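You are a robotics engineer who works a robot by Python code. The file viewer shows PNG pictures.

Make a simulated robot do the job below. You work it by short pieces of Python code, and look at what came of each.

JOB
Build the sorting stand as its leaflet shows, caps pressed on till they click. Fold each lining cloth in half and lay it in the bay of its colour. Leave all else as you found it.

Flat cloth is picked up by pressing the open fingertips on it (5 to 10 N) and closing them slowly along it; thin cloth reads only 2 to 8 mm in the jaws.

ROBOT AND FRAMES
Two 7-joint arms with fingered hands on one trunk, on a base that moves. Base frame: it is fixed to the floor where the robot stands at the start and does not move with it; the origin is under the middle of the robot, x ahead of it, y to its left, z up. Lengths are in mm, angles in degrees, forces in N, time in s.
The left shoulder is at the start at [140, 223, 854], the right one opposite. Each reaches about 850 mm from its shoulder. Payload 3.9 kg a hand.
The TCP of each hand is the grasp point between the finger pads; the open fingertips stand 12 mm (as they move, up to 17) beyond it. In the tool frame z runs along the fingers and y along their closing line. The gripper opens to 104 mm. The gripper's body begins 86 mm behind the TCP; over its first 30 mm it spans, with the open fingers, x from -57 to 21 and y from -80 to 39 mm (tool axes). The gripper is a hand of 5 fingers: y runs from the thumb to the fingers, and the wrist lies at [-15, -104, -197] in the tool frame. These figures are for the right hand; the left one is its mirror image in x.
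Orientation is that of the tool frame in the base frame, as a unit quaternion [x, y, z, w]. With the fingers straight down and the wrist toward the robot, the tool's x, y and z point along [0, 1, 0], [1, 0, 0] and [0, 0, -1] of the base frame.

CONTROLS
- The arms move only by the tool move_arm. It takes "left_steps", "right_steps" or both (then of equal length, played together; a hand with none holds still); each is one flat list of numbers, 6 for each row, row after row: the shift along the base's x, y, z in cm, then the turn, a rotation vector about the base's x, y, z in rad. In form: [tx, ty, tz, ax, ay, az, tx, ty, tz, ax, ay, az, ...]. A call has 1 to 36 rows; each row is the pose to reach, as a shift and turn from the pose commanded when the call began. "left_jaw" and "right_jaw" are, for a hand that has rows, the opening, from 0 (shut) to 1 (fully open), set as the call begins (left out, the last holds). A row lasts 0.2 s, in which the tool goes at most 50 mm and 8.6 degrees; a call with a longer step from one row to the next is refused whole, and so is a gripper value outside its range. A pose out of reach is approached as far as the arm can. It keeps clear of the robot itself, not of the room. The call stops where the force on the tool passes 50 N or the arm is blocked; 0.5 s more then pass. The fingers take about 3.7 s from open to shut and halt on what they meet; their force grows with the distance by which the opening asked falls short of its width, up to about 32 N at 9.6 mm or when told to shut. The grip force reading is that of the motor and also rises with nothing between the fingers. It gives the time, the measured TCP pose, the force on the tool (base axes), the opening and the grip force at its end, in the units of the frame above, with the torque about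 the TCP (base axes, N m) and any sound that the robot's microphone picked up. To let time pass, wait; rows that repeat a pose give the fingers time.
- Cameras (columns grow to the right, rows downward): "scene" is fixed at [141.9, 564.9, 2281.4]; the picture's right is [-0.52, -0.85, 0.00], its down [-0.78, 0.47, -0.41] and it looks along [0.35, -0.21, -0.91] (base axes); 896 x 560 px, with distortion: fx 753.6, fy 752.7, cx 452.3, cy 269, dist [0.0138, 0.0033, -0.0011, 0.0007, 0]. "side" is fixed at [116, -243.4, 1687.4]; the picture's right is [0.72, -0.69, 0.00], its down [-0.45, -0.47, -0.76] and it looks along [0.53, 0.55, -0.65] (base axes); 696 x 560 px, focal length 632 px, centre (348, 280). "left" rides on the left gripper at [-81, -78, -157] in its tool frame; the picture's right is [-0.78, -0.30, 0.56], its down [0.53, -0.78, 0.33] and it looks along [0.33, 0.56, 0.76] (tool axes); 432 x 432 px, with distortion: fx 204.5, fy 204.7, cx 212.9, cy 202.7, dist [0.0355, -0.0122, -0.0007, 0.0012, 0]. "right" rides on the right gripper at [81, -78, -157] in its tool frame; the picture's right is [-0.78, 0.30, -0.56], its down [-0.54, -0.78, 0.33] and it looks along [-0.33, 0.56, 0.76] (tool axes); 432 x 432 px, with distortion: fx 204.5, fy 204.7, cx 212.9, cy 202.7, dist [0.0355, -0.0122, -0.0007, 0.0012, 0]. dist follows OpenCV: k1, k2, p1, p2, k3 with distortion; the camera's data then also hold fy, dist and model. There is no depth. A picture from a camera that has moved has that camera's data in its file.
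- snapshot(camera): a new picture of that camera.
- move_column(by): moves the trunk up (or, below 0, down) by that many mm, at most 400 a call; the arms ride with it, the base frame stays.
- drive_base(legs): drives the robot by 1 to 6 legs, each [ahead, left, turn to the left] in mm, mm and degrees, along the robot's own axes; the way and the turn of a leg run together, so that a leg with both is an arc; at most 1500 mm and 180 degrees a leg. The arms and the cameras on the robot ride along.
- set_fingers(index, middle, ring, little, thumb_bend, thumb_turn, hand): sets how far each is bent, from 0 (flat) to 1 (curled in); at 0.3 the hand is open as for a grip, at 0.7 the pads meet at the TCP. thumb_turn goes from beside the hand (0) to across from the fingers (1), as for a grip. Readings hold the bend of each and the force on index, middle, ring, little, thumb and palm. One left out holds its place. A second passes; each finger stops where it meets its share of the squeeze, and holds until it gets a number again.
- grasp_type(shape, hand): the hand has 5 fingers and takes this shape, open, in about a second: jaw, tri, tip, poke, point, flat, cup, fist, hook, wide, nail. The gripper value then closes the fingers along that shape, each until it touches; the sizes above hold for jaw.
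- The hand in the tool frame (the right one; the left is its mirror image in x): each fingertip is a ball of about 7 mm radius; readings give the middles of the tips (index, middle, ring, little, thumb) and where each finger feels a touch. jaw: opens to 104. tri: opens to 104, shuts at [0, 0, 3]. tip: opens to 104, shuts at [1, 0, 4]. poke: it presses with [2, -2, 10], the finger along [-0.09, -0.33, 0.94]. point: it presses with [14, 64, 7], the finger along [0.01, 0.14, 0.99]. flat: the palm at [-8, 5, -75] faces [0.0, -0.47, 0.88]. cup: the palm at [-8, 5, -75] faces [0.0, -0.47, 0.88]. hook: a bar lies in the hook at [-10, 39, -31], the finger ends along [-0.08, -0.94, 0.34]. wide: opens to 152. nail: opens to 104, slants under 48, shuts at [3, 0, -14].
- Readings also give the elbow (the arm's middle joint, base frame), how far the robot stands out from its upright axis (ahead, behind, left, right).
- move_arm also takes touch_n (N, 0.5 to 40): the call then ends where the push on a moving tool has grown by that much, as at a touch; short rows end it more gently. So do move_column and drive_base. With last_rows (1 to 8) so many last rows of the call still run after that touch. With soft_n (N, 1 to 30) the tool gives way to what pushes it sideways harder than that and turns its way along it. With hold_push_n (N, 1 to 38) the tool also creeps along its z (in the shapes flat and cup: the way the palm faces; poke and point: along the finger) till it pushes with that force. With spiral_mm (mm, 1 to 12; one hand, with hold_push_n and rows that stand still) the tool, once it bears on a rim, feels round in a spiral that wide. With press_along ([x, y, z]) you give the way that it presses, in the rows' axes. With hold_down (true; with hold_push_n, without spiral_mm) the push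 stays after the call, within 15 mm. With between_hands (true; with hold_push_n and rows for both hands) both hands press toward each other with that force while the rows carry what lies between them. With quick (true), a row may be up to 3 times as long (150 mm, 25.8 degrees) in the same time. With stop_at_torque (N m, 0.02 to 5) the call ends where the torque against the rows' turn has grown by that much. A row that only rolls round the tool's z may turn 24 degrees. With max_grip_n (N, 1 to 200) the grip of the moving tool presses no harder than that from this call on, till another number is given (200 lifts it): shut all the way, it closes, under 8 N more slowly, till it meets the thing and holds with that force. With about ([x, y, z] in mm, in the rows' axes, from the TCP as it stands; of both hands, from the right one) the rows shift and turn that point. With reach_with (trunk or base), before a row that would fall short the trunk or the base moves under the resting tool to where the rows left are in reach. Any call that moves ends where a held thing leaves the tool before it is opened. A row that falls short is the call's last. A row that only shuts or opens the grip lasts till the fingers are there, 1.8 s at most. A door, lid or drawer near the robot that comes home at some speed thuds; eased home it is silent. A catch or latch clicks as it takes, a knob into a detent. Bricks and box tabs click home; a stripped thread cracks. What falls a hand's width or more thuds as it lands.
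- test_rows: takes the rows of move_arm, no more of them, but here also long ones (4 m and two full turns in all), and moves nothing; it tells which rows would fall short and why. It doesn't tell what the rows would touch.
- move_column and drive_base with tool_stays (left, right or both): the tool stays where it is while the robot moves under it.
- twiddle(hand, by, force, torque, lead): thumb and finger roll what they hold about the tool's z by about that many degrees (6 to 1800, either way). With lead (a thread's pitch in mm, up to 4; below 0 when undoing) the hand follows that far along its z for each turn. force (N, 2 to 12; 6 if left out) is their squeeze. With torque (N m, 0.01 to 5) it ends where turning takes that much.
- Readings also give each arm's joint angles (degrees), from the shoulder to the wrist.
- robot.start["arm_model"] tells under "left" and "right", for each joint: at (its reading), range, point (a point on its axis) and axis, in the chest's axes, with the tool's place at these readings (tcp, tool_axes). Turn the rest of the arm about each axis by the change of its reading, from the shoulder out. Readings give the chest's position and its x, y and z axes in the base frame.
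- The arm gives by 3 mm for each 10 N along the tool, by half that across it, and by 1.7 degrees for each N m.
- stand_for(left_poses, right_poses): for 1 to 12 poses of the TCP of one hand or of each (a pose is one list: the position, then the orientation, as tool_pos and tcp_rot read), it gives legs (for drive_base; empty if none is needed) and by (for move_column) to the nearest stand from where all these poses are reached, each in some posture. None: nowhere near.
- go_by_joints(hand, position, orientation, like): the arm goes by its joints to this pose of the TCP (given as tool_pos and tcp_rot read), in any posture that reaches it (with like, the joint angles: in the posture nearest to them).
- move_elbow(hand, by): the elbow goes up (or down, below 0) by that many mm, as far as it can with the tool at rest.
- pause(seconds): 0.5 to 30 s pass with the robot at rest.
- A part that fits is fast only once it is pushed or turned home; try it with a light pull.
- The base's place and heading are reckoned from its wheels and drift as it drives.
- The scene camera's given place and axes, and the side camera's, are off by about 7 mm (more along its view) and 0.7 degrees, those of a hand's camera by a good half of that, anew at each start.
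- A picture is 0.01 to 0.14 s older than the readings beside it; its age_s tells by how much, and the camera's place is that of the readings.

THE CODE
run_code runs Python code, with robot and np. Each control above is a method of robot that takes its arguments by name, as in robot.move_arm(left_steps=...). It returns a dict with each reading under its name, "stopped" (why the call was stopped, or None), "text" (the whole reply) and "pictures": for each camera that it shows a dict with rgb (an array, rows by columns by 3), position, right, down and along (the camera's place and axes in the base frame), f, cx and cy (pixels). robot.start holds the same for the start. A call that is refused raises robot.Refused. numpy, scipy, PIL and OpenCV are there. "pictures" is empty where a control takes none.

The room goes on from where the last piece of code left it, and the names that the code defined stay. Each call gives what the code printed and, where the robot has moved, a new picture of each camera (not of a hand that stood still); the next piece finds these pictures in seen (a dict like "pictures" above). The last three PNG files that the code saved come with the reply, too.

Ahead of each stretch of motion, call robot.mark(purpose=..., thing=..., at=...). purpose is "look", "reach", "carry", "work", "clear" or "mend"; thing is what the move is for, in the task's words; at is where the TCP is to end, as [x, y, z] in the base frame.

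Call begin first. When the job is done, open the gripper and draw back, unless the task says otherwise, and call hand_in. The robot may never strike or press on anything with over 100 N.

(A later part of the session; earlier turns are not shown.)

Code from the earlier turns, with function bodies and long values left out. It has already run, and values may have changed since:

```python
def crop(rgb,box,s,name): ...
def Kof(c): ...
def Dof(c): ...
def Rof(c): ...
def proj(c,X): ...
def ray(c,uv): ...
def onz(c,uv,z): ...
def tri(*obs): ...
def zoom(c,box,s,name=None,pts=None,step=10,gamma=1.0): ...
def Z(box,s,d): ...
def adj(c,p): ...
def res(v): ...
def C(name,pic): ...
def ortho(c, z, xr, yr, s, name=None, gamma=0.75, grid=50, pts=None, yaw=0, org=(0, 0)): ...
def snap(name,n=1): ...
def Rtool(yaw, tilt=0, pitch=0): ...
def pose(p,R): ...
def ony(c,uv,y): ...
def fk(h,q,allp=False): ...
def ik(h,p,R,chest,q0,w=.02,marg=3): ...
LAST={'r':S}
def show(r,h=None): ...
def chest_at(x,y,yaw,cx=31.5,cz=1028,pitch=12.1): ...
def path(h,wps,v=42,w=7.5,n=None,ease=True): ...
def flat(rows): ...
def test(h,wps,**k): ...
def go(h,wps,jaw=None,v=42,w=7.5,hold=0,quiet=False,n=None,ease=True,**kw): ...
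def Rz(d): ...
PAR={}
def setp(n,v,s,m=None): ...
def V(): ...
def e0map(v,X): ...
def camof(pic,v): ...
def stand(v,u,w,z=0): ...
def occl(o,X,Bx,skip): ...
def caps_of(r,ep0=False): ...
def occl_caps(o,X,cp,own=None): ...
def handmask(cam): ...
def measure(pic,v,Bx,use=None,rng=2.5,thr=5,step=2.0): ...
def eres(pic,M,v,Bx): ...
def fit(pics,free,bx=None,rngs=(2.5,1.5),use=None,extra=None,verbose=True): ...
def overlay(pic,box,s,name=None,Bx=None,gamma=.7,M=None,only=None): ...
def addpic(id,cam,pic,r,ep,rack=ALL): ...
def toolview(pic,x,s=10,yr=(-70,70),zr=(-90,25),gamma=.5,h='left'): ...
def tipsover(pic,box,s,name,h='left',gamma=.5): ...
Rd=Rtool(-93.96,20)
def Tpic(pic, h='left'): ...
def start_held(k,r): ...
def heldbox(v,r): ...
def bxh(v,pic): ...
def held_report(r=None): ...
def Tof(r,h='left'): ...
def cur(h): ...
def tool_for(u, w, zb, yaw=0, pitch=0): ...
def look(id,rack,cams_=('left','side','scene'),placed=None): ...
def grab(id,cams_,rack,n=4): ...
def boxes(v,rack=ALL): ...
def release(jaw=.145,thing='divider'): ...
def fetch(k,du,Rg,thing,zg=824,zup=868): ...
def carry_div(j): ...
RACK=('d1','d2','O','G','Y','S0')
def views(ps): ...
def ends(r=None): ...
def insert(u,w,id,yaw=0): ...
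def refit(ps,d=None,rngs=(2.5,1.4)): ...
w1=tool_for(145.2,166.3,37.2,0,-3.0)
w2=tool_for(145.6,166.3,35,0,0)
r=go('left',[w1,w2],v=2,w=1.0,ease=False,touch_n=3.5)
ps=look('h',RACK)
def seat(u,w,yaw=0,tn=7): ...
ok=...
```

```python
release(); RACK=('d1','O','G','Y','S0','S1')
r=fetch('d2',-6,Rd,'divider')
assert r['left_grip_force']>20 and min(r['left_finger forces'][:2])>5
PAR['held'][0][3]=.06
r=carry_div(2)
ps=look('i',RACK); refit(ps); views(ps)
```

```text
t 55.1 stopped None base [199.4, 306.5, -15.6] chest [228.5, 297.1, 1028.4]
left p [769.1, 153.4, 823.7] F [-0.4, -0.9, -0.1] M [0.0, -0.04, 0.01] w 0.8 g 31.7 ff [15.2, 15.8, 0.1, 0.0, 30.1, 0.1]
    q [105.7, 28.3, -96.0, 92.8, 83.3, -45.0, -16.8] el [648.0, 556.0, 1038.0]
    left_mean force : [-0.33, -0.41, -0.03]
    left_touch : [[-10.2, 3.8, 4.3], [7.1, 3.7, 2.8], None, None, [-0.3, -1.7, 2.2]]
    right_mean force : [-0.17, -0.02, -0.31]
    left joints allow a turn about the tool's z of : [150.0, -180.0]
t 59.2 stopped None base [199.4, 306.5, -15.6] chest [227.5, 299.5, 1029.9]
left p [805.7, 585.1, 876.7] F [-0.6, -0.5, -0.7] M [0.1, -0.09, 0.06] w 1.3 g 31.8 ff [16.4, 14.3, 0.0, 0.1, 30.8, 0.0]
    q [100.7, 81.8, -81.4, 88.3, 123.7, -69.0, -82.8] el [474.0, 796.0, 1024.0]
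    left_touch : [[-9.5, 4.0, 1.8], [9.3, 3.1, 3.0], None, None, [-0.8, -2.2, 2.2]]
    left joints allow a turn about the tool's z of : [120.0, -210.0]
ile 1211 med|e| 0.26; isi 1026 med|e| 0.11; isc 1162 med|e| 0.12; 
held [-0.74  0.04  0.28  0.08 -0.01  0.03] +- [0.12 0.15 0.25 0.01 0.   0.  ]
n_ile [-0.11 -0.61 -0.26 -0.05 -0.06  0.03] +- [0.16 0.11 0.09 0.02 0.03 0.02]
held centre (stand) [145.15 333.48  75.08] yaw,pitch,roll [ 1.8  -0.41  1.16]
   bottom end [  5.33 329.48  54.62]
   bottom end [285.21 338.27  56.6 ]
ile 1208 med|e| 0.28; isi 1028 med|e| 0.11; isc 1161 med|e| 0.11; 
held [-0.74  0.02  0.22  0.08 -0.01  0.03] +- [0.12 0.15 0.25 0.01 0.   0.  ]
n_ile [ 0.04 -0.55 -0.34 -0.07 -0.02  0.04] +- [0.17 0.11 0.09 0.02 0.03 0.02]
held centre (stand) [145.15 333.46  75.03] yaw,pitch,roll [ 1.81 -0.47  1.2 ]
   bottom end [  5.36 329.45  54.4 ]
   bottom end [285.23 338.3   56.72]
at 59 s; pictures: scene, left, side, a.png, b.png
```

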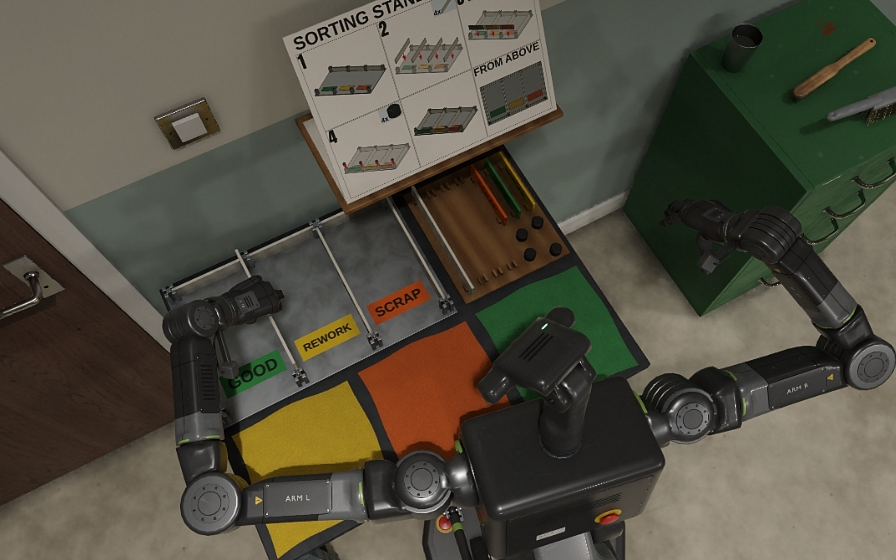

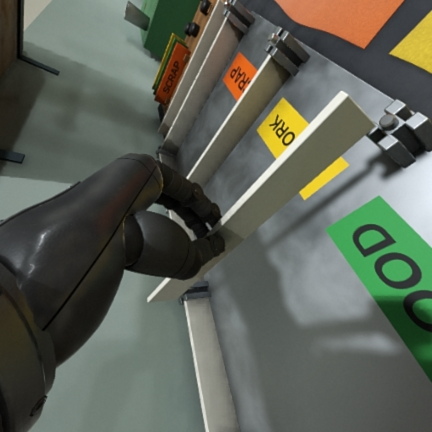

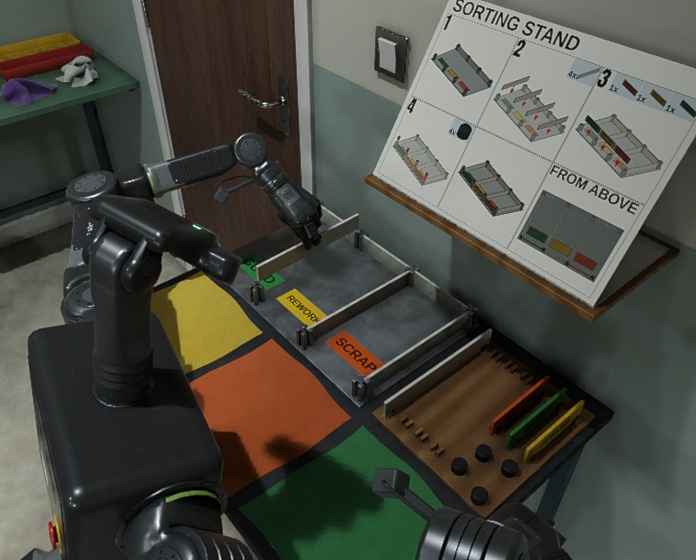

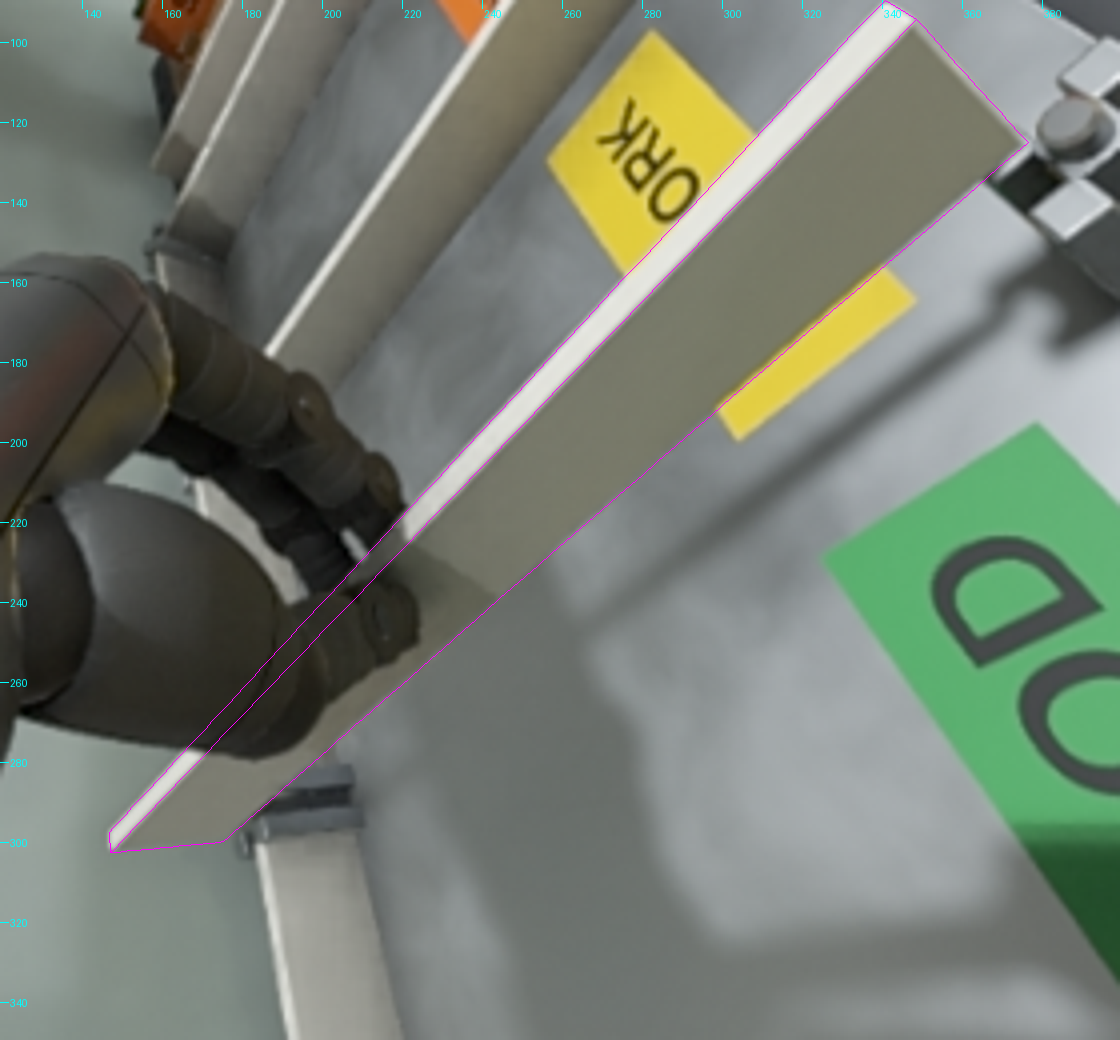

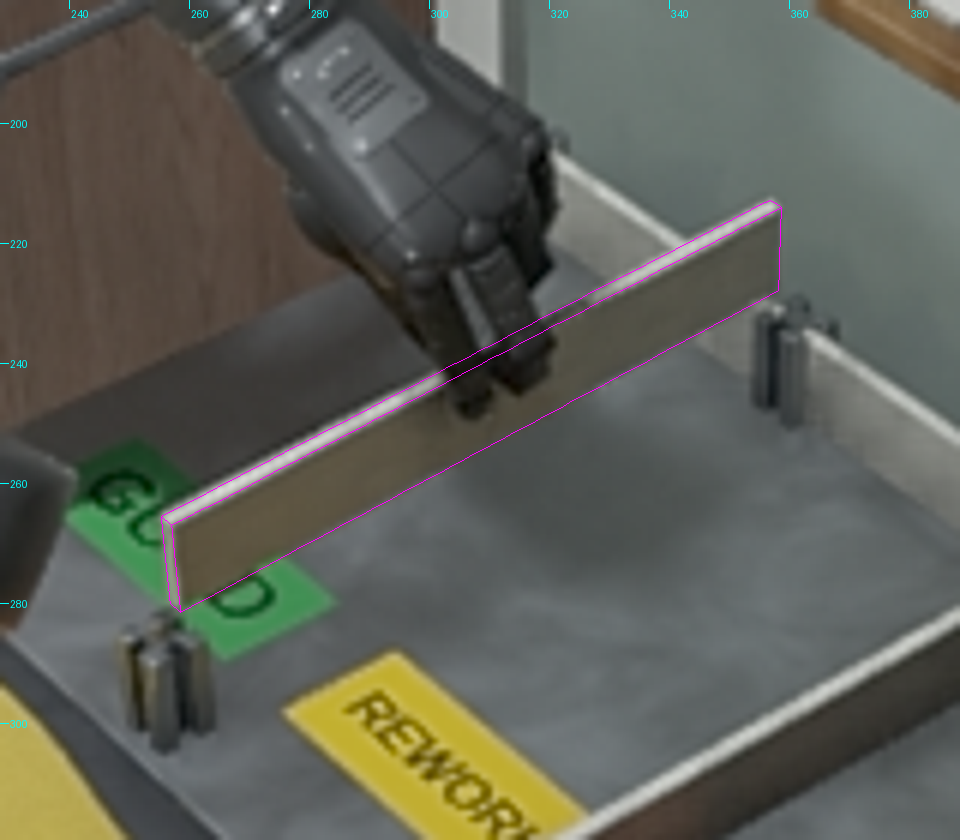

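```python
def square(u,w,id,yaw=0,zb=46):
    pT,RT=tool_for(u,w,zb,yaw); p1,R1=tool_for(u,w,zb+6,yaw)
    r=go('left',[(p1,R1),(pT,RT)],v=4,w=1.5,ease=False,quiet=True); ps=look(id,RACK); return ps
def enter(u,w,id,yaw=0):
    pT,RT=tool_for(u,w,45,yaw); p2,R2=tool_for(u,w,36.5,yaw)
    r=go('left',[(pT,RT),(pT,RT),(p2,R2)],v=3,w=.5,ease=False,touch_n=4,quiet=True); print(r['stopped'],r['left_contact_force'],r['left_moment'])
    ps=look(id,RACK); views(ps); return ends()[:,2].max()<40.5
ps=square(146,331.9,'j')
ok=enter(146,331.9,'k'); print(ok)
if ok: ok=seat(146,331.9); print(ok)
```

```text
jle 1224 med|e| 0.25; jsi 1028 med|e| 0.12; jsc 1164 med|e| 0.12; 
held [-1.15 -0.02 -0.44  0.08 -0.    0.01] +- [0.1  0.17 0.26 0.01 0.   0.  ]
n_jle [ 0.49 -0.69  0.06 -0.03  0.03 -0.07] +- [0.15 0.11 0.09 0.02 0.03 0.02]
held centre (stand) [145.2  331.4   64.88] yaw,pitch,roll [-1.   -0.03  0.31]
   bottom end [  5.22 333.94  45.32]
   bottom end [285.21 329.07  45.48]
None [-0.3, 0.7, -0.9] [0.04, -0.05, -0.01]
kle 1216 med|e| 0.26; ksi 1027 med|e| 0.11; ksc 1167 med|e| 0.11; 
held [-1.16  0.09 -0.45  0.09 -0.    0.01] +- [0.08 0.17 0.26 0.01 0.   0.  ]
n_kle [ 0.29 -0.74  0.11 -0.02 -0.   -0.06] +- [0.15 0.11 0.09 0.02 0.03 0.02]
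held centre (stand) [145.98 330.97  55.93] yaw,pitch,roll [0.03 0.34 0.49]
   bottom end [  5.85 331.06  37.3 ]
   bottom end [285.88 331.21  35.62]
True
stopped in row 6 (left hand): the force on the tool changed by as much as was asked; the commanded pose now lies on the row's line, as far along as the tool got [-0.3, -0.1, -0.9]
held centre (stand) [145.63 331.43  38.23] yaw,pitch,roll [-0.12  0.41  0.48]
   bottom end [  5.48 331.9   19.76]
   bottom end [285.5  331.29  17.74]
False
at 64 s; pictures: scene, left, side, a.png, b.png
```

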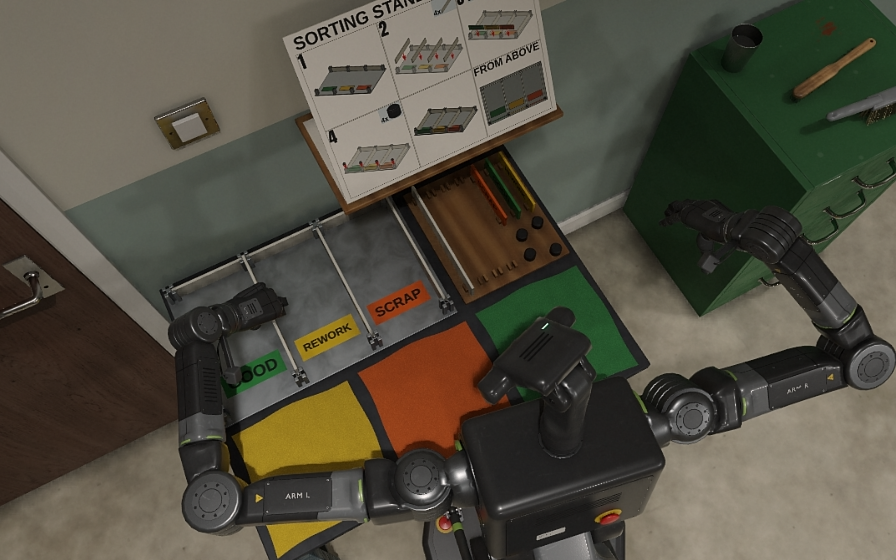

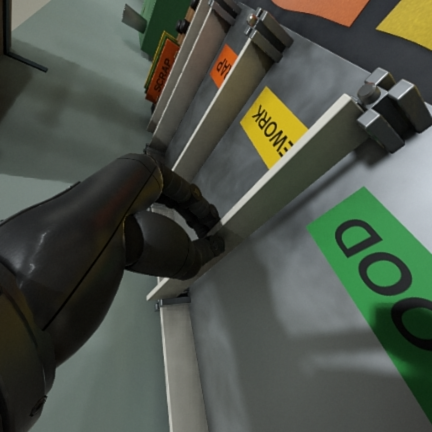

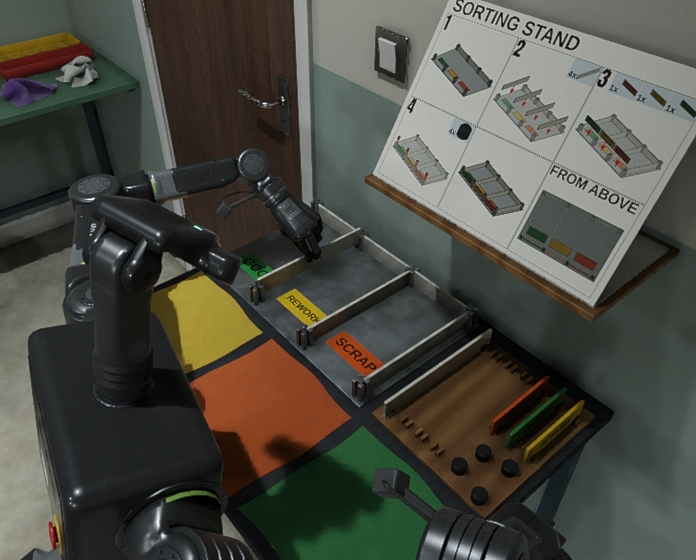

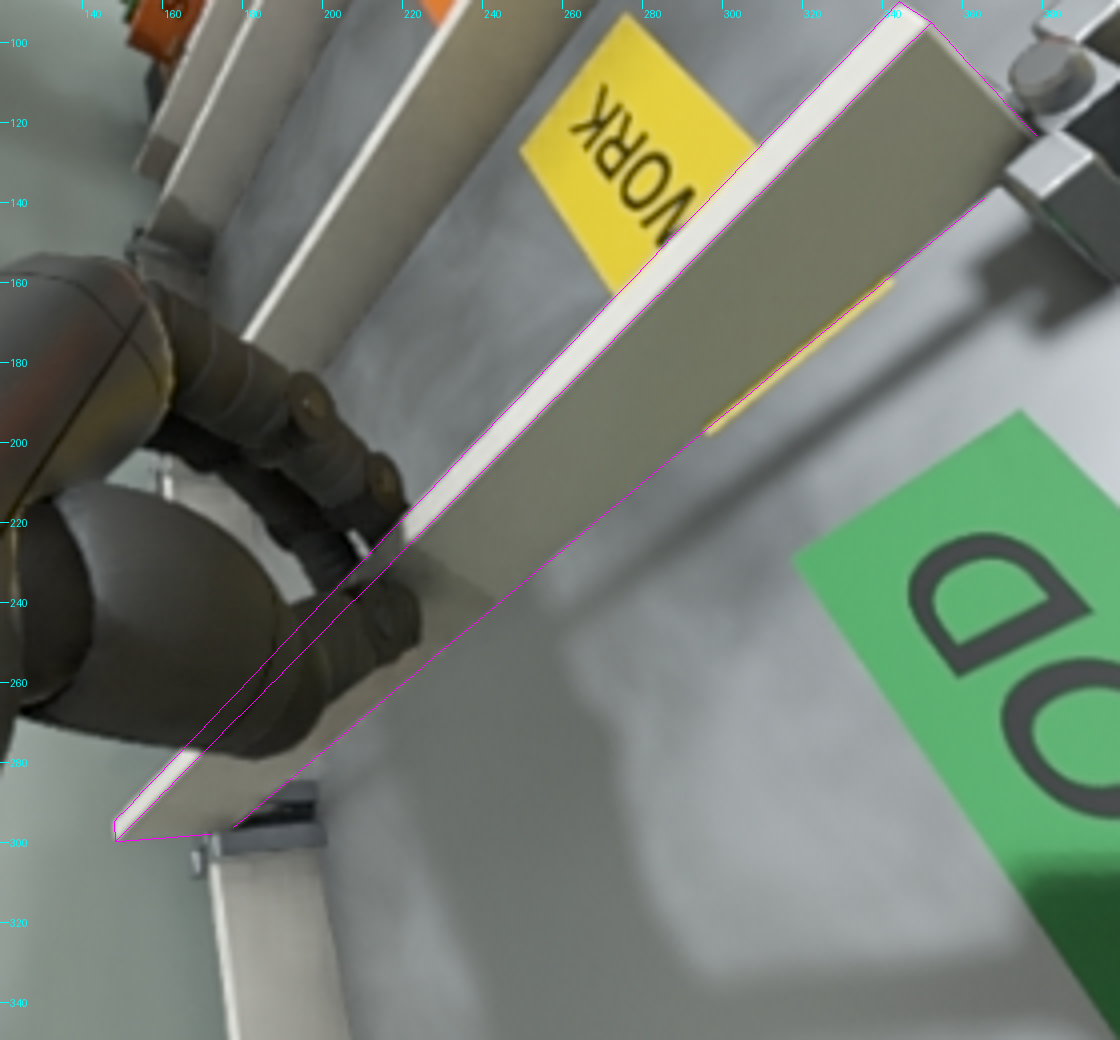

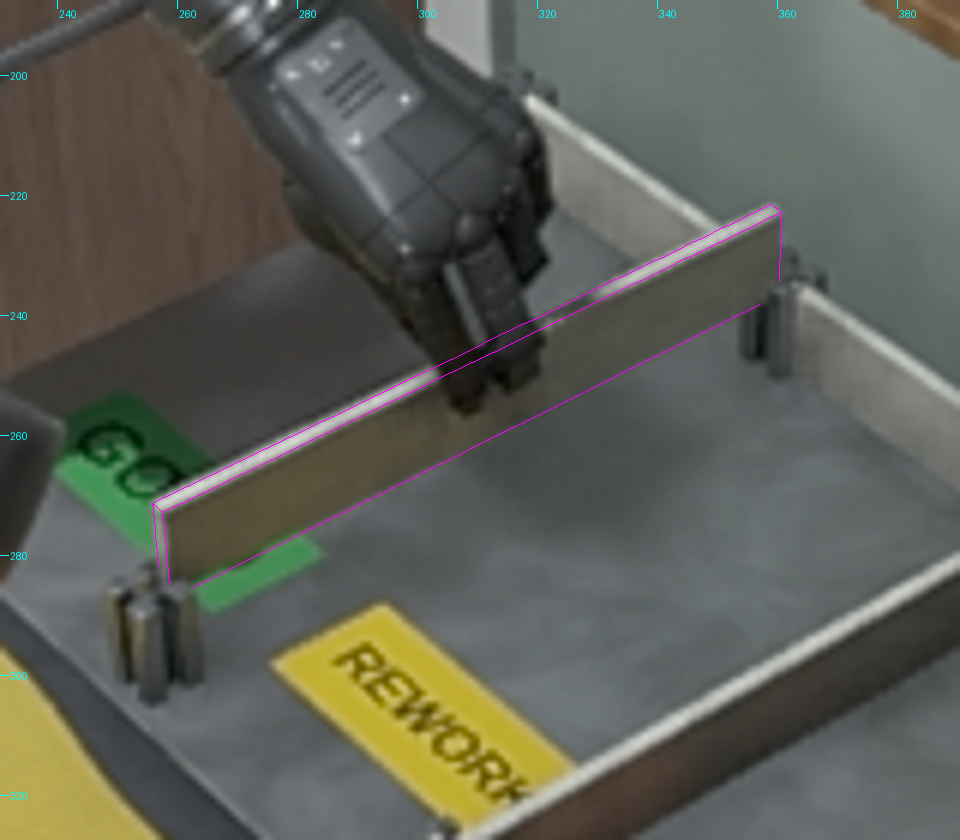

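```python
print(LAST['r']['text'][:900])
ps=look('l',RACK); views(ps)
if ends()[:,2].max()<30: ok=seat(146,331.9); print(ok)
```

```text
time: 64.3
left_tool_pos: [806.6, 583.4, 840.6]
left_tcp_rot: [0.984, -0.036, 0.169, 0.044]
left_contact_force: [-0.3, -0.1, -0.9]
left_moment: [0.07, -0.05, -0.02]
left_width: 1.1
left_grip_force: 31.8
left_shape: tri
left_bend: [0.7, 0.7, 1.0, 1.0, 0.69, 1.0]
left_finger forces: [14.9, 15.1, 0.1, 0.0, 30.5, 0.0]
left_fingertips: [[-7.5, 7.0, 3.8], [8.4, 7.6, 2.8], [25.0, -3.7, -66.7], [37.5, -6.2, -71.5], [-1.0, -7.0, 2.0]]
left_touch: [[-6.7, 2.3, 3.2], [8.0, 3.5, 2.9], -, -, [-0.7, -3.1, 1.6]]
left_joint angles: [95.3, 81.8, -82.2, 87.3, 126.8, -64.8, -88.2]
left_elbow: [474.0, 795.0, 1017.0]
right_tool_pos: [439.5, -136.8, 1015.6]
right_tcp_rot: [0.709, 0.705, -0.001, -0.002]
right_contact_force: [0.0, -0.3, 0.0]
right_moment: [0.05, -0.01, 0.03]
right_width: 103.7
right_grip_force: 0.1
right_shape: jaw
right_bend: [0.3, 0.3, 0.3, 0.3, 0.3, 0.97]
right_finger forces: [0.0, 0.1, 0.1,
lle 1123 med|e| 0.28; lsi 1022 med|e| 0.11; lsc 1192 med|e| 0.11; 
held [-1.82 -0.07 -0.22  0.08 -0.02  0.02] +- [0.17 0.18 0.27 0.01 0.   0.  ]
n_lle [ 0.36 -0.54 -0.03 -0.04  0.01 -0.06] +- [0.13 0.11 0.09 0.02 0.03 0.02]
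held centre (stand) [144.99 331.31  38.49] yaw,pitch,roll [ 0.13 -0.52 -0.44]
   bottom end [  5.16 330.84  17.75]
   bottom end [285.17 331.48  20.28]
None [-2.5, 0.5, 2.8]
held centre (stand) [145.91 331.43  19.26] yaw,pitch,roll [ 0.24 -0.2  -0.24]
   bottom end [  5.97 330.77  -0.71]
   bottom end [285.99 331.93   0.27]
True
at 66 s; pictures: scene, left, side, a.png, b.png
```

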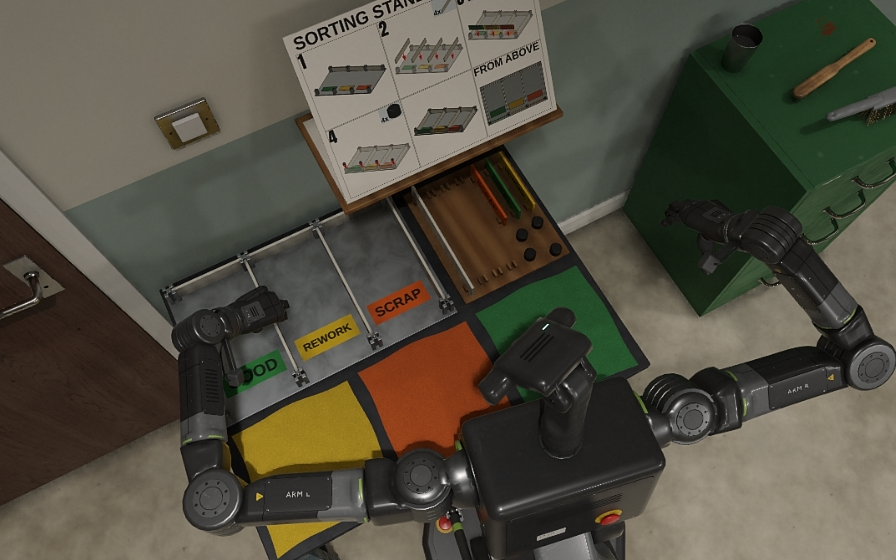

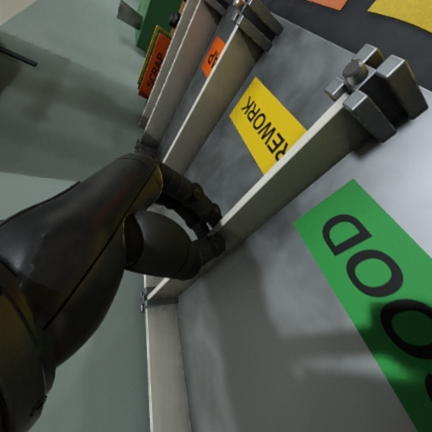

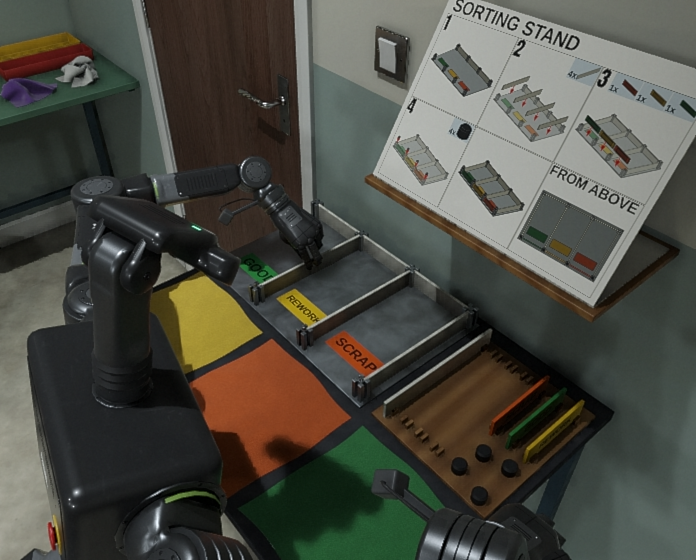

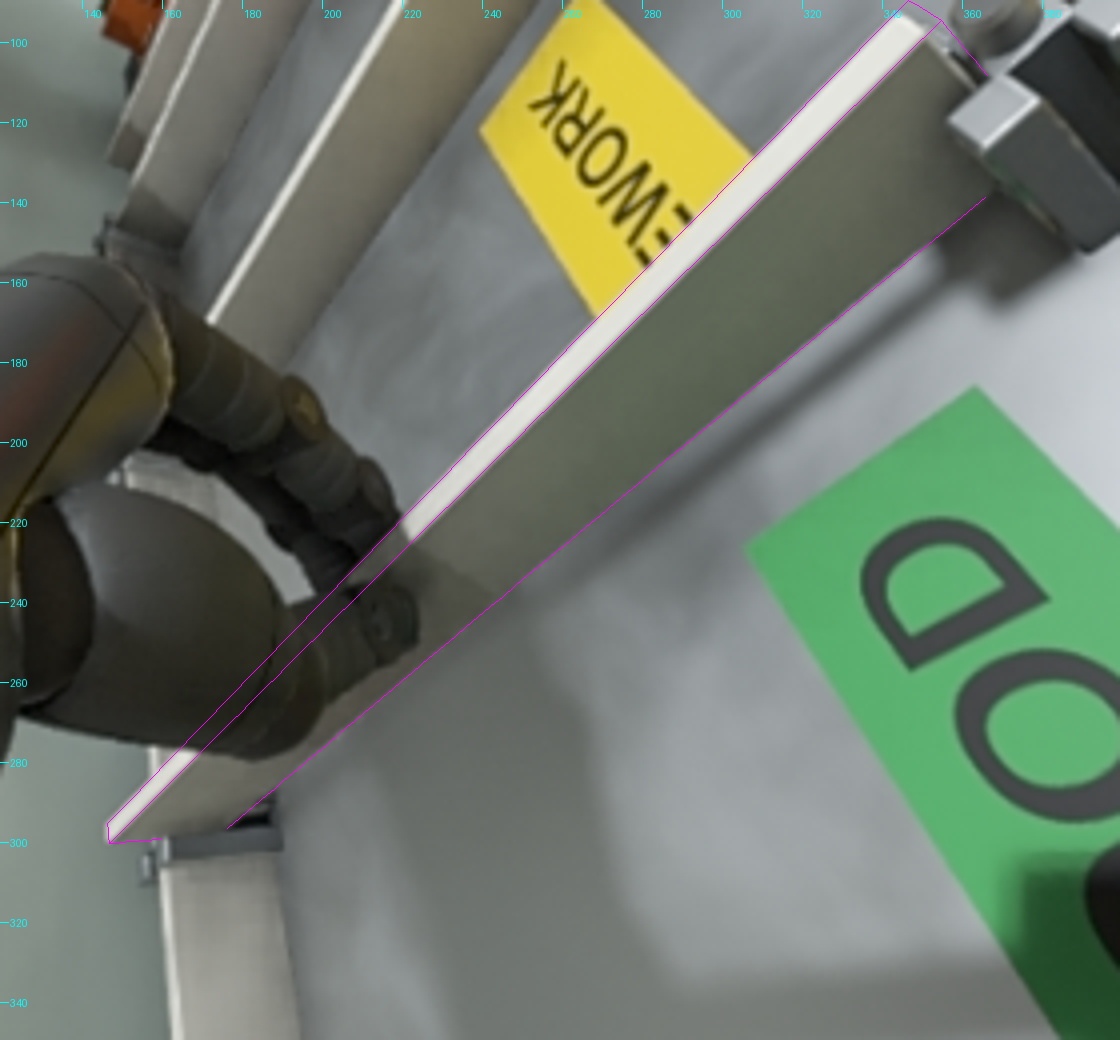

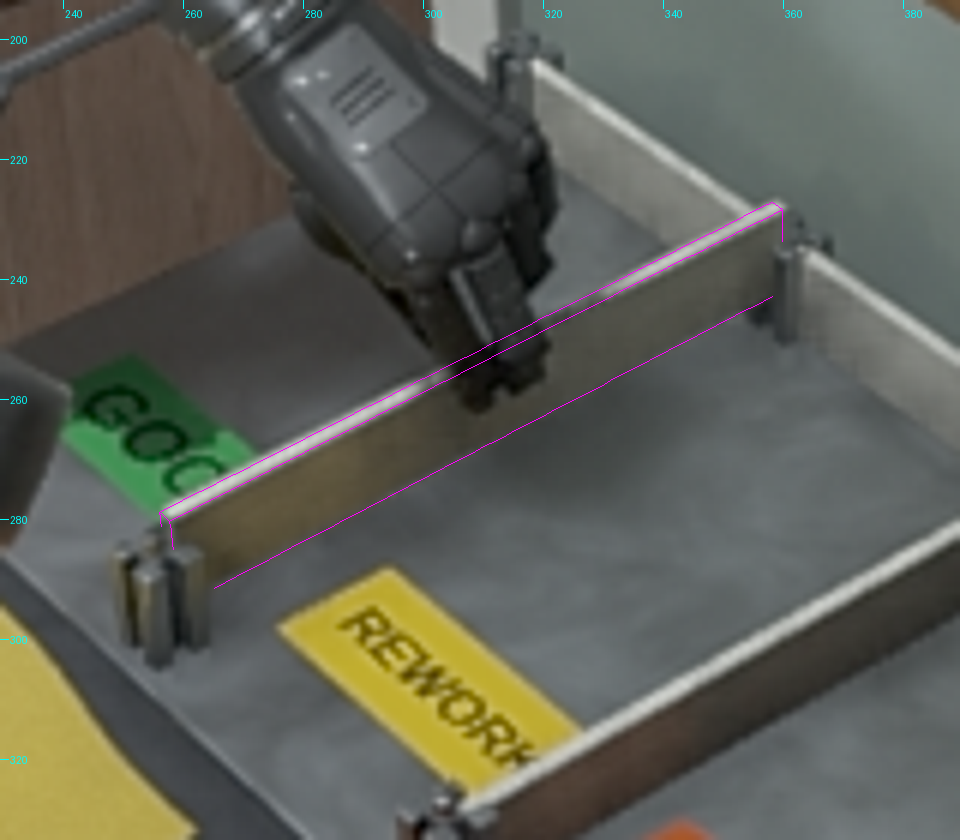

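```python
release(); RACK=('O','G','Y','S0','S1','S2')
r=fetch('d1',-8,Rd,'divider')
assert r['left_grip_force']>20 and min(r['left_finger forces'][:2])>5
PAR['held'][0][3]=.07
pT,RT=tool_for(146,498,55); p,R=cur('left'); test('left',[(p+[0,0,60],R),(pT,RT),(pT-[0,0,57],RT)])
```

```text
t 74.9 stopped None base [199.4, 306.5, -15.6] chest [228.2, 297.5, 1029.1]
left p [770.6, 189.1, 824.3] F [0.3, -0.8, 0.4] M [0.0, -0.08, 0.03] w 0.0 g 31.5 ff [17.3, 16.2, 0.0, 0.0, 33.0, 0.0]
    q [101.9, 34.3, -91.0, 97.0, 81.8, -48.4, -19.3] el [641.0, 590.0, 1021.0]
    left_mean force : [-0.09, -0.4, -0.08]
    left_touch : [[-9.4, 2.5, 4.3], [8.2, 2.6, 4.5], None, None, [-0.6, -2.5, 3.6]]
    right_mean force : [-0.13, -0.4, -0.06]
    left joints allow a turn about the tool's z of : [150.0, -170.0]
25 rows: every row is in reach
left fingertips at the last pose, as now bent (base frame): [[807.0, 744.0, 813.0], [824.0, 742.0, 819.0], [817.0, 761.0, 886.0], [826.0, 761.0, 895.0], [816.0, 757.0, 816.0]]
at 75 s; pictures: scene, left, side
```

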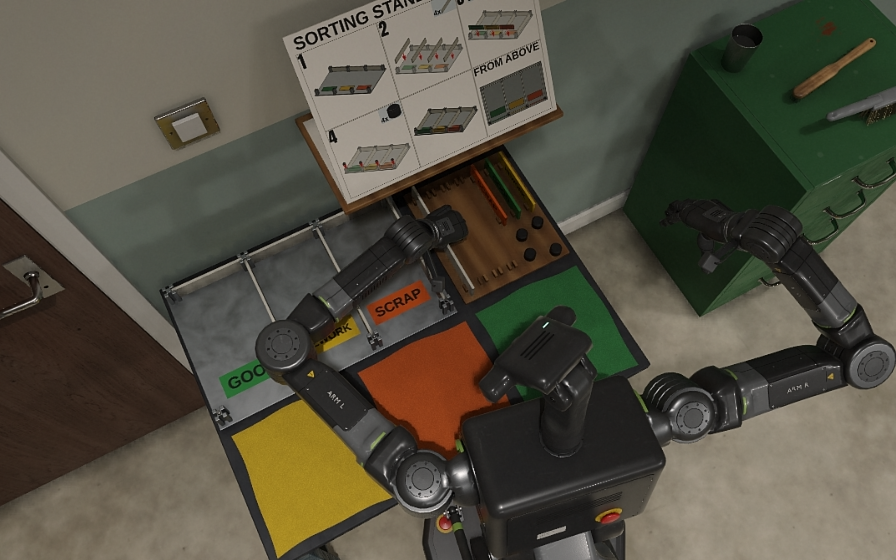

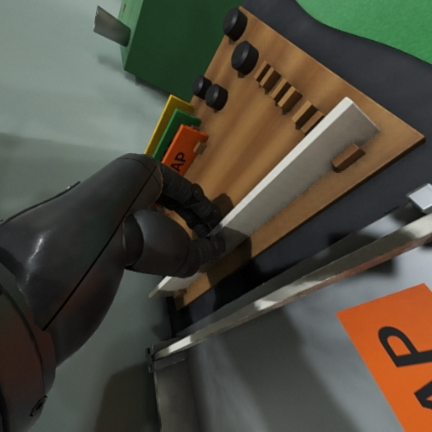

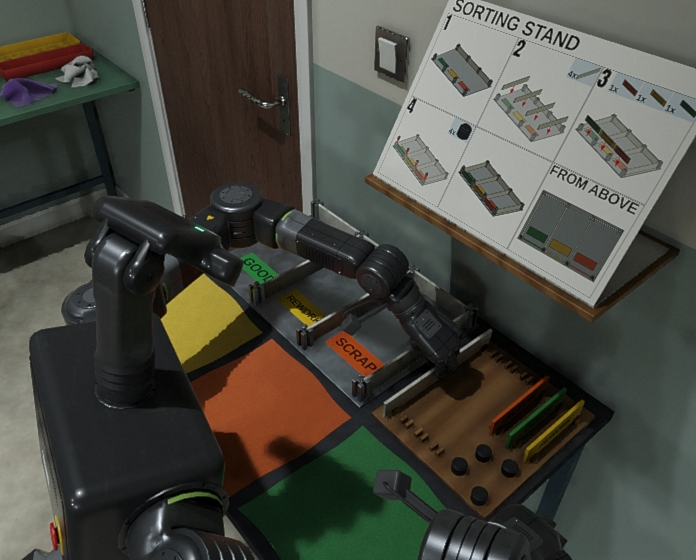

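```python
r=carry_div(3)
def look(id,rack,cams_=('left','side','scene')):
    ps=grab(id,cams_,rack)
    for p_ in ps: p_['bk']=id
    PAR['held'][1]=PAR['held'][0].copy(); PAR['held'][2]=np.array([1.5,1,1,.03,.03,.03])
    fit(ps,['held','n_'+id+'le'],bx=bxh,rngs=(4,2.5,1.4)); held_report(); return ps
ps=look('m',RACK); views(ps)
```

```text
t 80.6 stopped None base [199.4, 306.5, -15.6] chest [227.4, 299.9, 1030.1]
left p [815.7, 749.5, 876.7] F [-0.3, -0.1, -0.8] M [0.02, -0.05, 0.03] w 0.0 g 32.2 ff [15.4, 16.9, 0.0, 0.0, 32.4, 0.1]
    q [99.6, 81.1, -78.4, 55.5, 128.3, -89.3, -107.7] el [478.0, 794.0, 1024.0]
    left_touch : [[-10.6, 2.3, 3.9], [8.0, 2.3, 4.1], None, None, [0.1, -4.2, 3.3]]
    left joints allow a turn about the tool's z of : [80.0, -80.0]
mle 1054 med|e| 0.26; msi 863 med|e| 0.11; msc 1193 med|e| 0.11; 
held [-0.38  0.7  -0.47  0.04  0.01 -0.01] +- [0.09 0.14 0.35 0.   0.   0.  ]
n_mle [ 0.49 -0.38 -0.16  0.   -0.07 -0.05] +- [0.18 0.14 0.15 0.02 0.03 0.04]
held centre (stand) [145.35 498.9   73.69] yaw,pitch,roll [-0.4   0.56 -1.71]
   bottom end [  5.15 499.3   55.59]
   bottom end [285.16 497.34  52.85]
at 81 s; pictures: scene, left, side, a.png, b.png
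```

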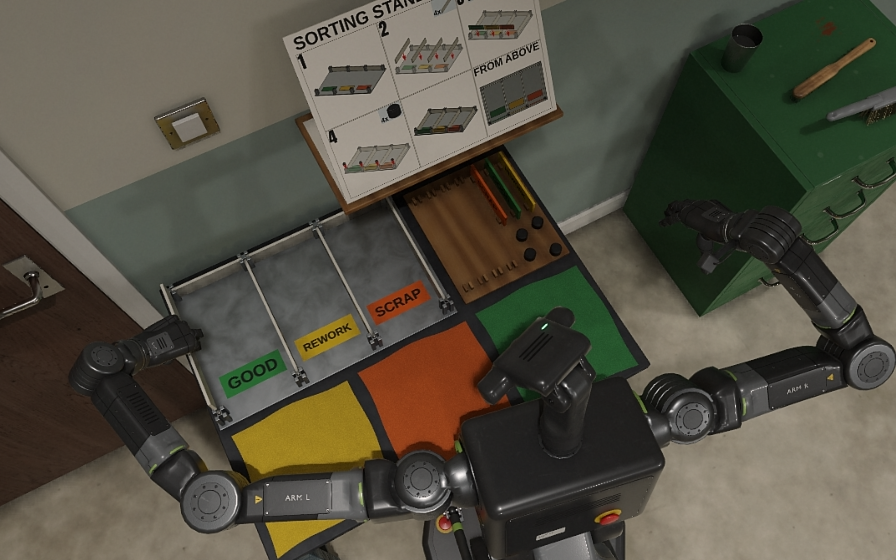

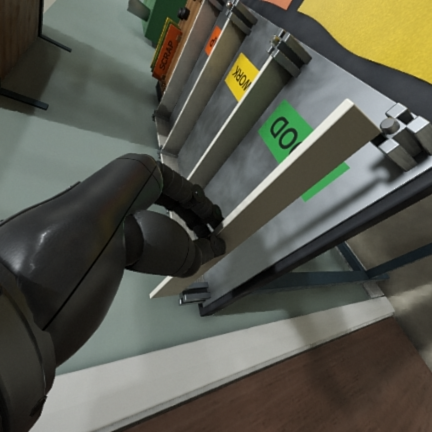

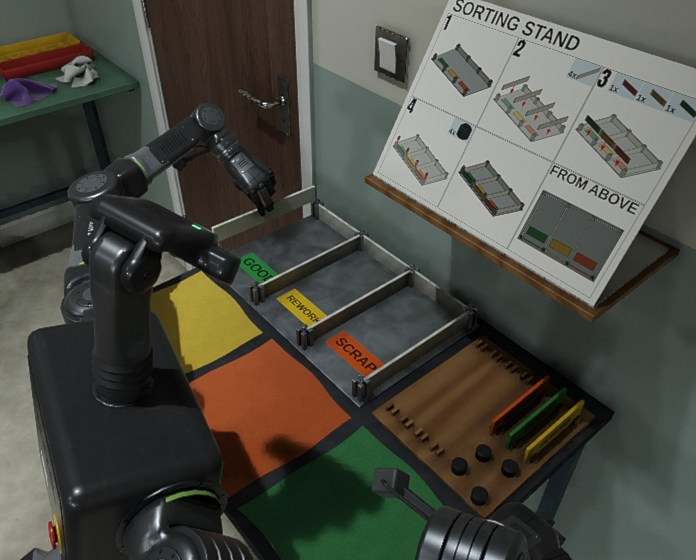

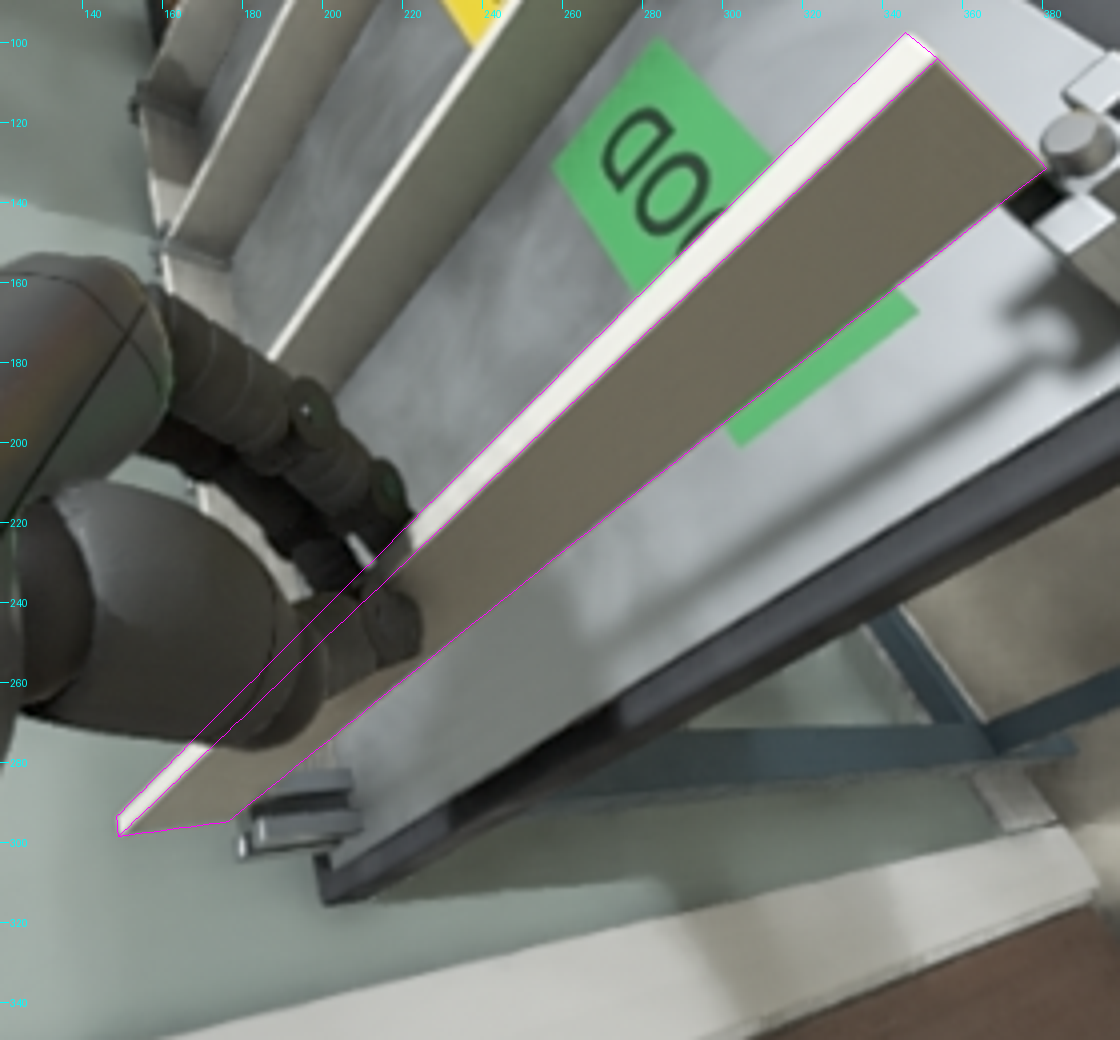

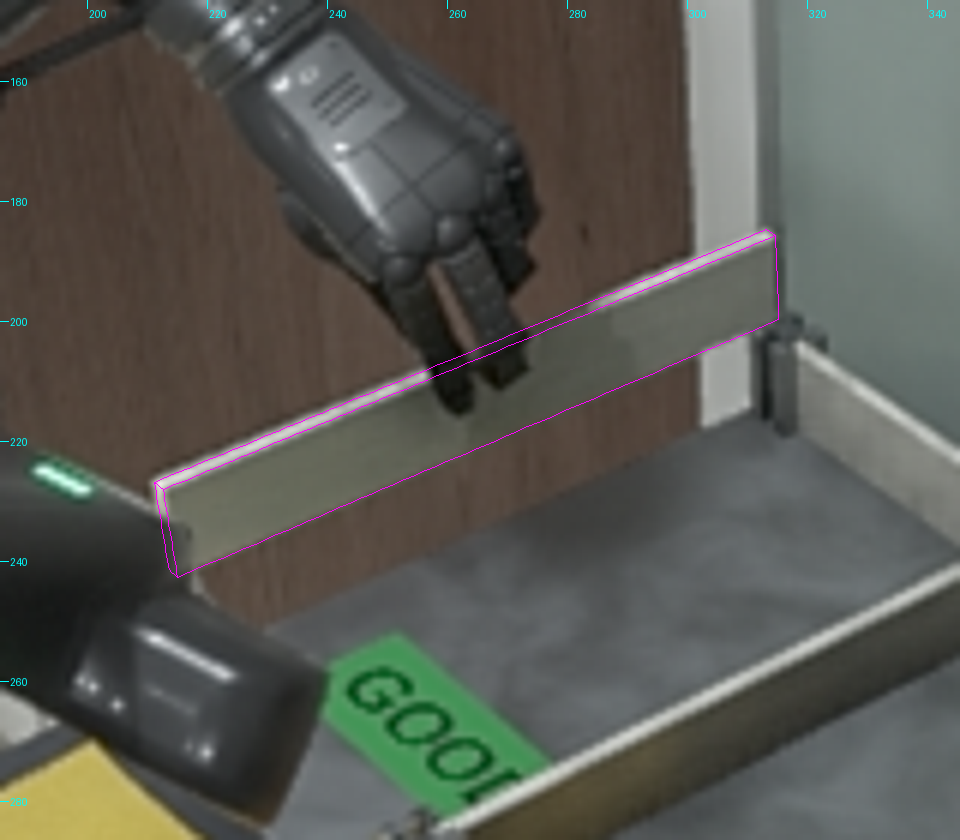

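```python
def seat(u,w,yaw=0,tn=10):
    p2,R2=tool_for(u,w,-2.5,yaw); r=go('left',[(p2,R2)],v=4,ease=False,touch_n=tn,quiet=True); print(r['stopped'],r['left_contact_force']); held_report()
    return ends()[:,2].max()<2.5
ps=square(146,497.8,'n')
ok=enter(145.9,497.8,'o'); print(ok)
if ok: ok=seat(145.9,497.8); print(ok)
```

```text
nle 1025 med|e| 0.26; nsi 865 med|e| 0.12; nsc 1185 med|e| 0.11; 
held [-0.32  0.71 -0.63  0.04  0.01 -0.01] +- [0.09 0.15 0.36 0.   0.   0.  ]
n_nle [ 0.42 -0.5  -0.05  0.01 -0.05 -0.  ] +- [0.18 0.14 0.16 0.02 0.03 0.04]
held centre (stand) [145.88 497.4   65.11] yaw,pitch,roll [ 0.14  0.02 -0.62]
   bottom end [  5.86 496.85  45.68]
   bottom end [285.89 497.54  45.59]
None [-0.1, -0.1, -0.9] [0.01, -0.04, 0.04]
ole 979 med|e| 0.26; osi 864 med|e| 0.12; osc 1181 med|e| 0.11; 
held [-0.34  0.92 -0.49  0.03  0.01 -0.01] +- [0.09 0.16 0.38 0.   0.   0.  ]
n_ole [ 0.33  0.09 -0.55 -0.09  0.05  0.07] +- [0.17 0.13 0.15 0.02 0.03 0.04]
held centre (stand) [146.   497.86  55.97] yaw,pitch,roll [-0.27 -0.23 -0.17]
   bottom end [  6.06 498.46  35.94]
   bottom end [286.09 497.15  37.05]
True
None [-1.6, 0.7, 1.8]
held centre (stand) [145.79 498.03  18.73] yaw,pitch,roll [0.26 0.17 0.27]
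   bottom end [  5.72 497.5   -0.34]
   bottom end [285.75 498.75  -1.16]
True
at 86 s; pictures: scene, left, side, a.png, b.png
```

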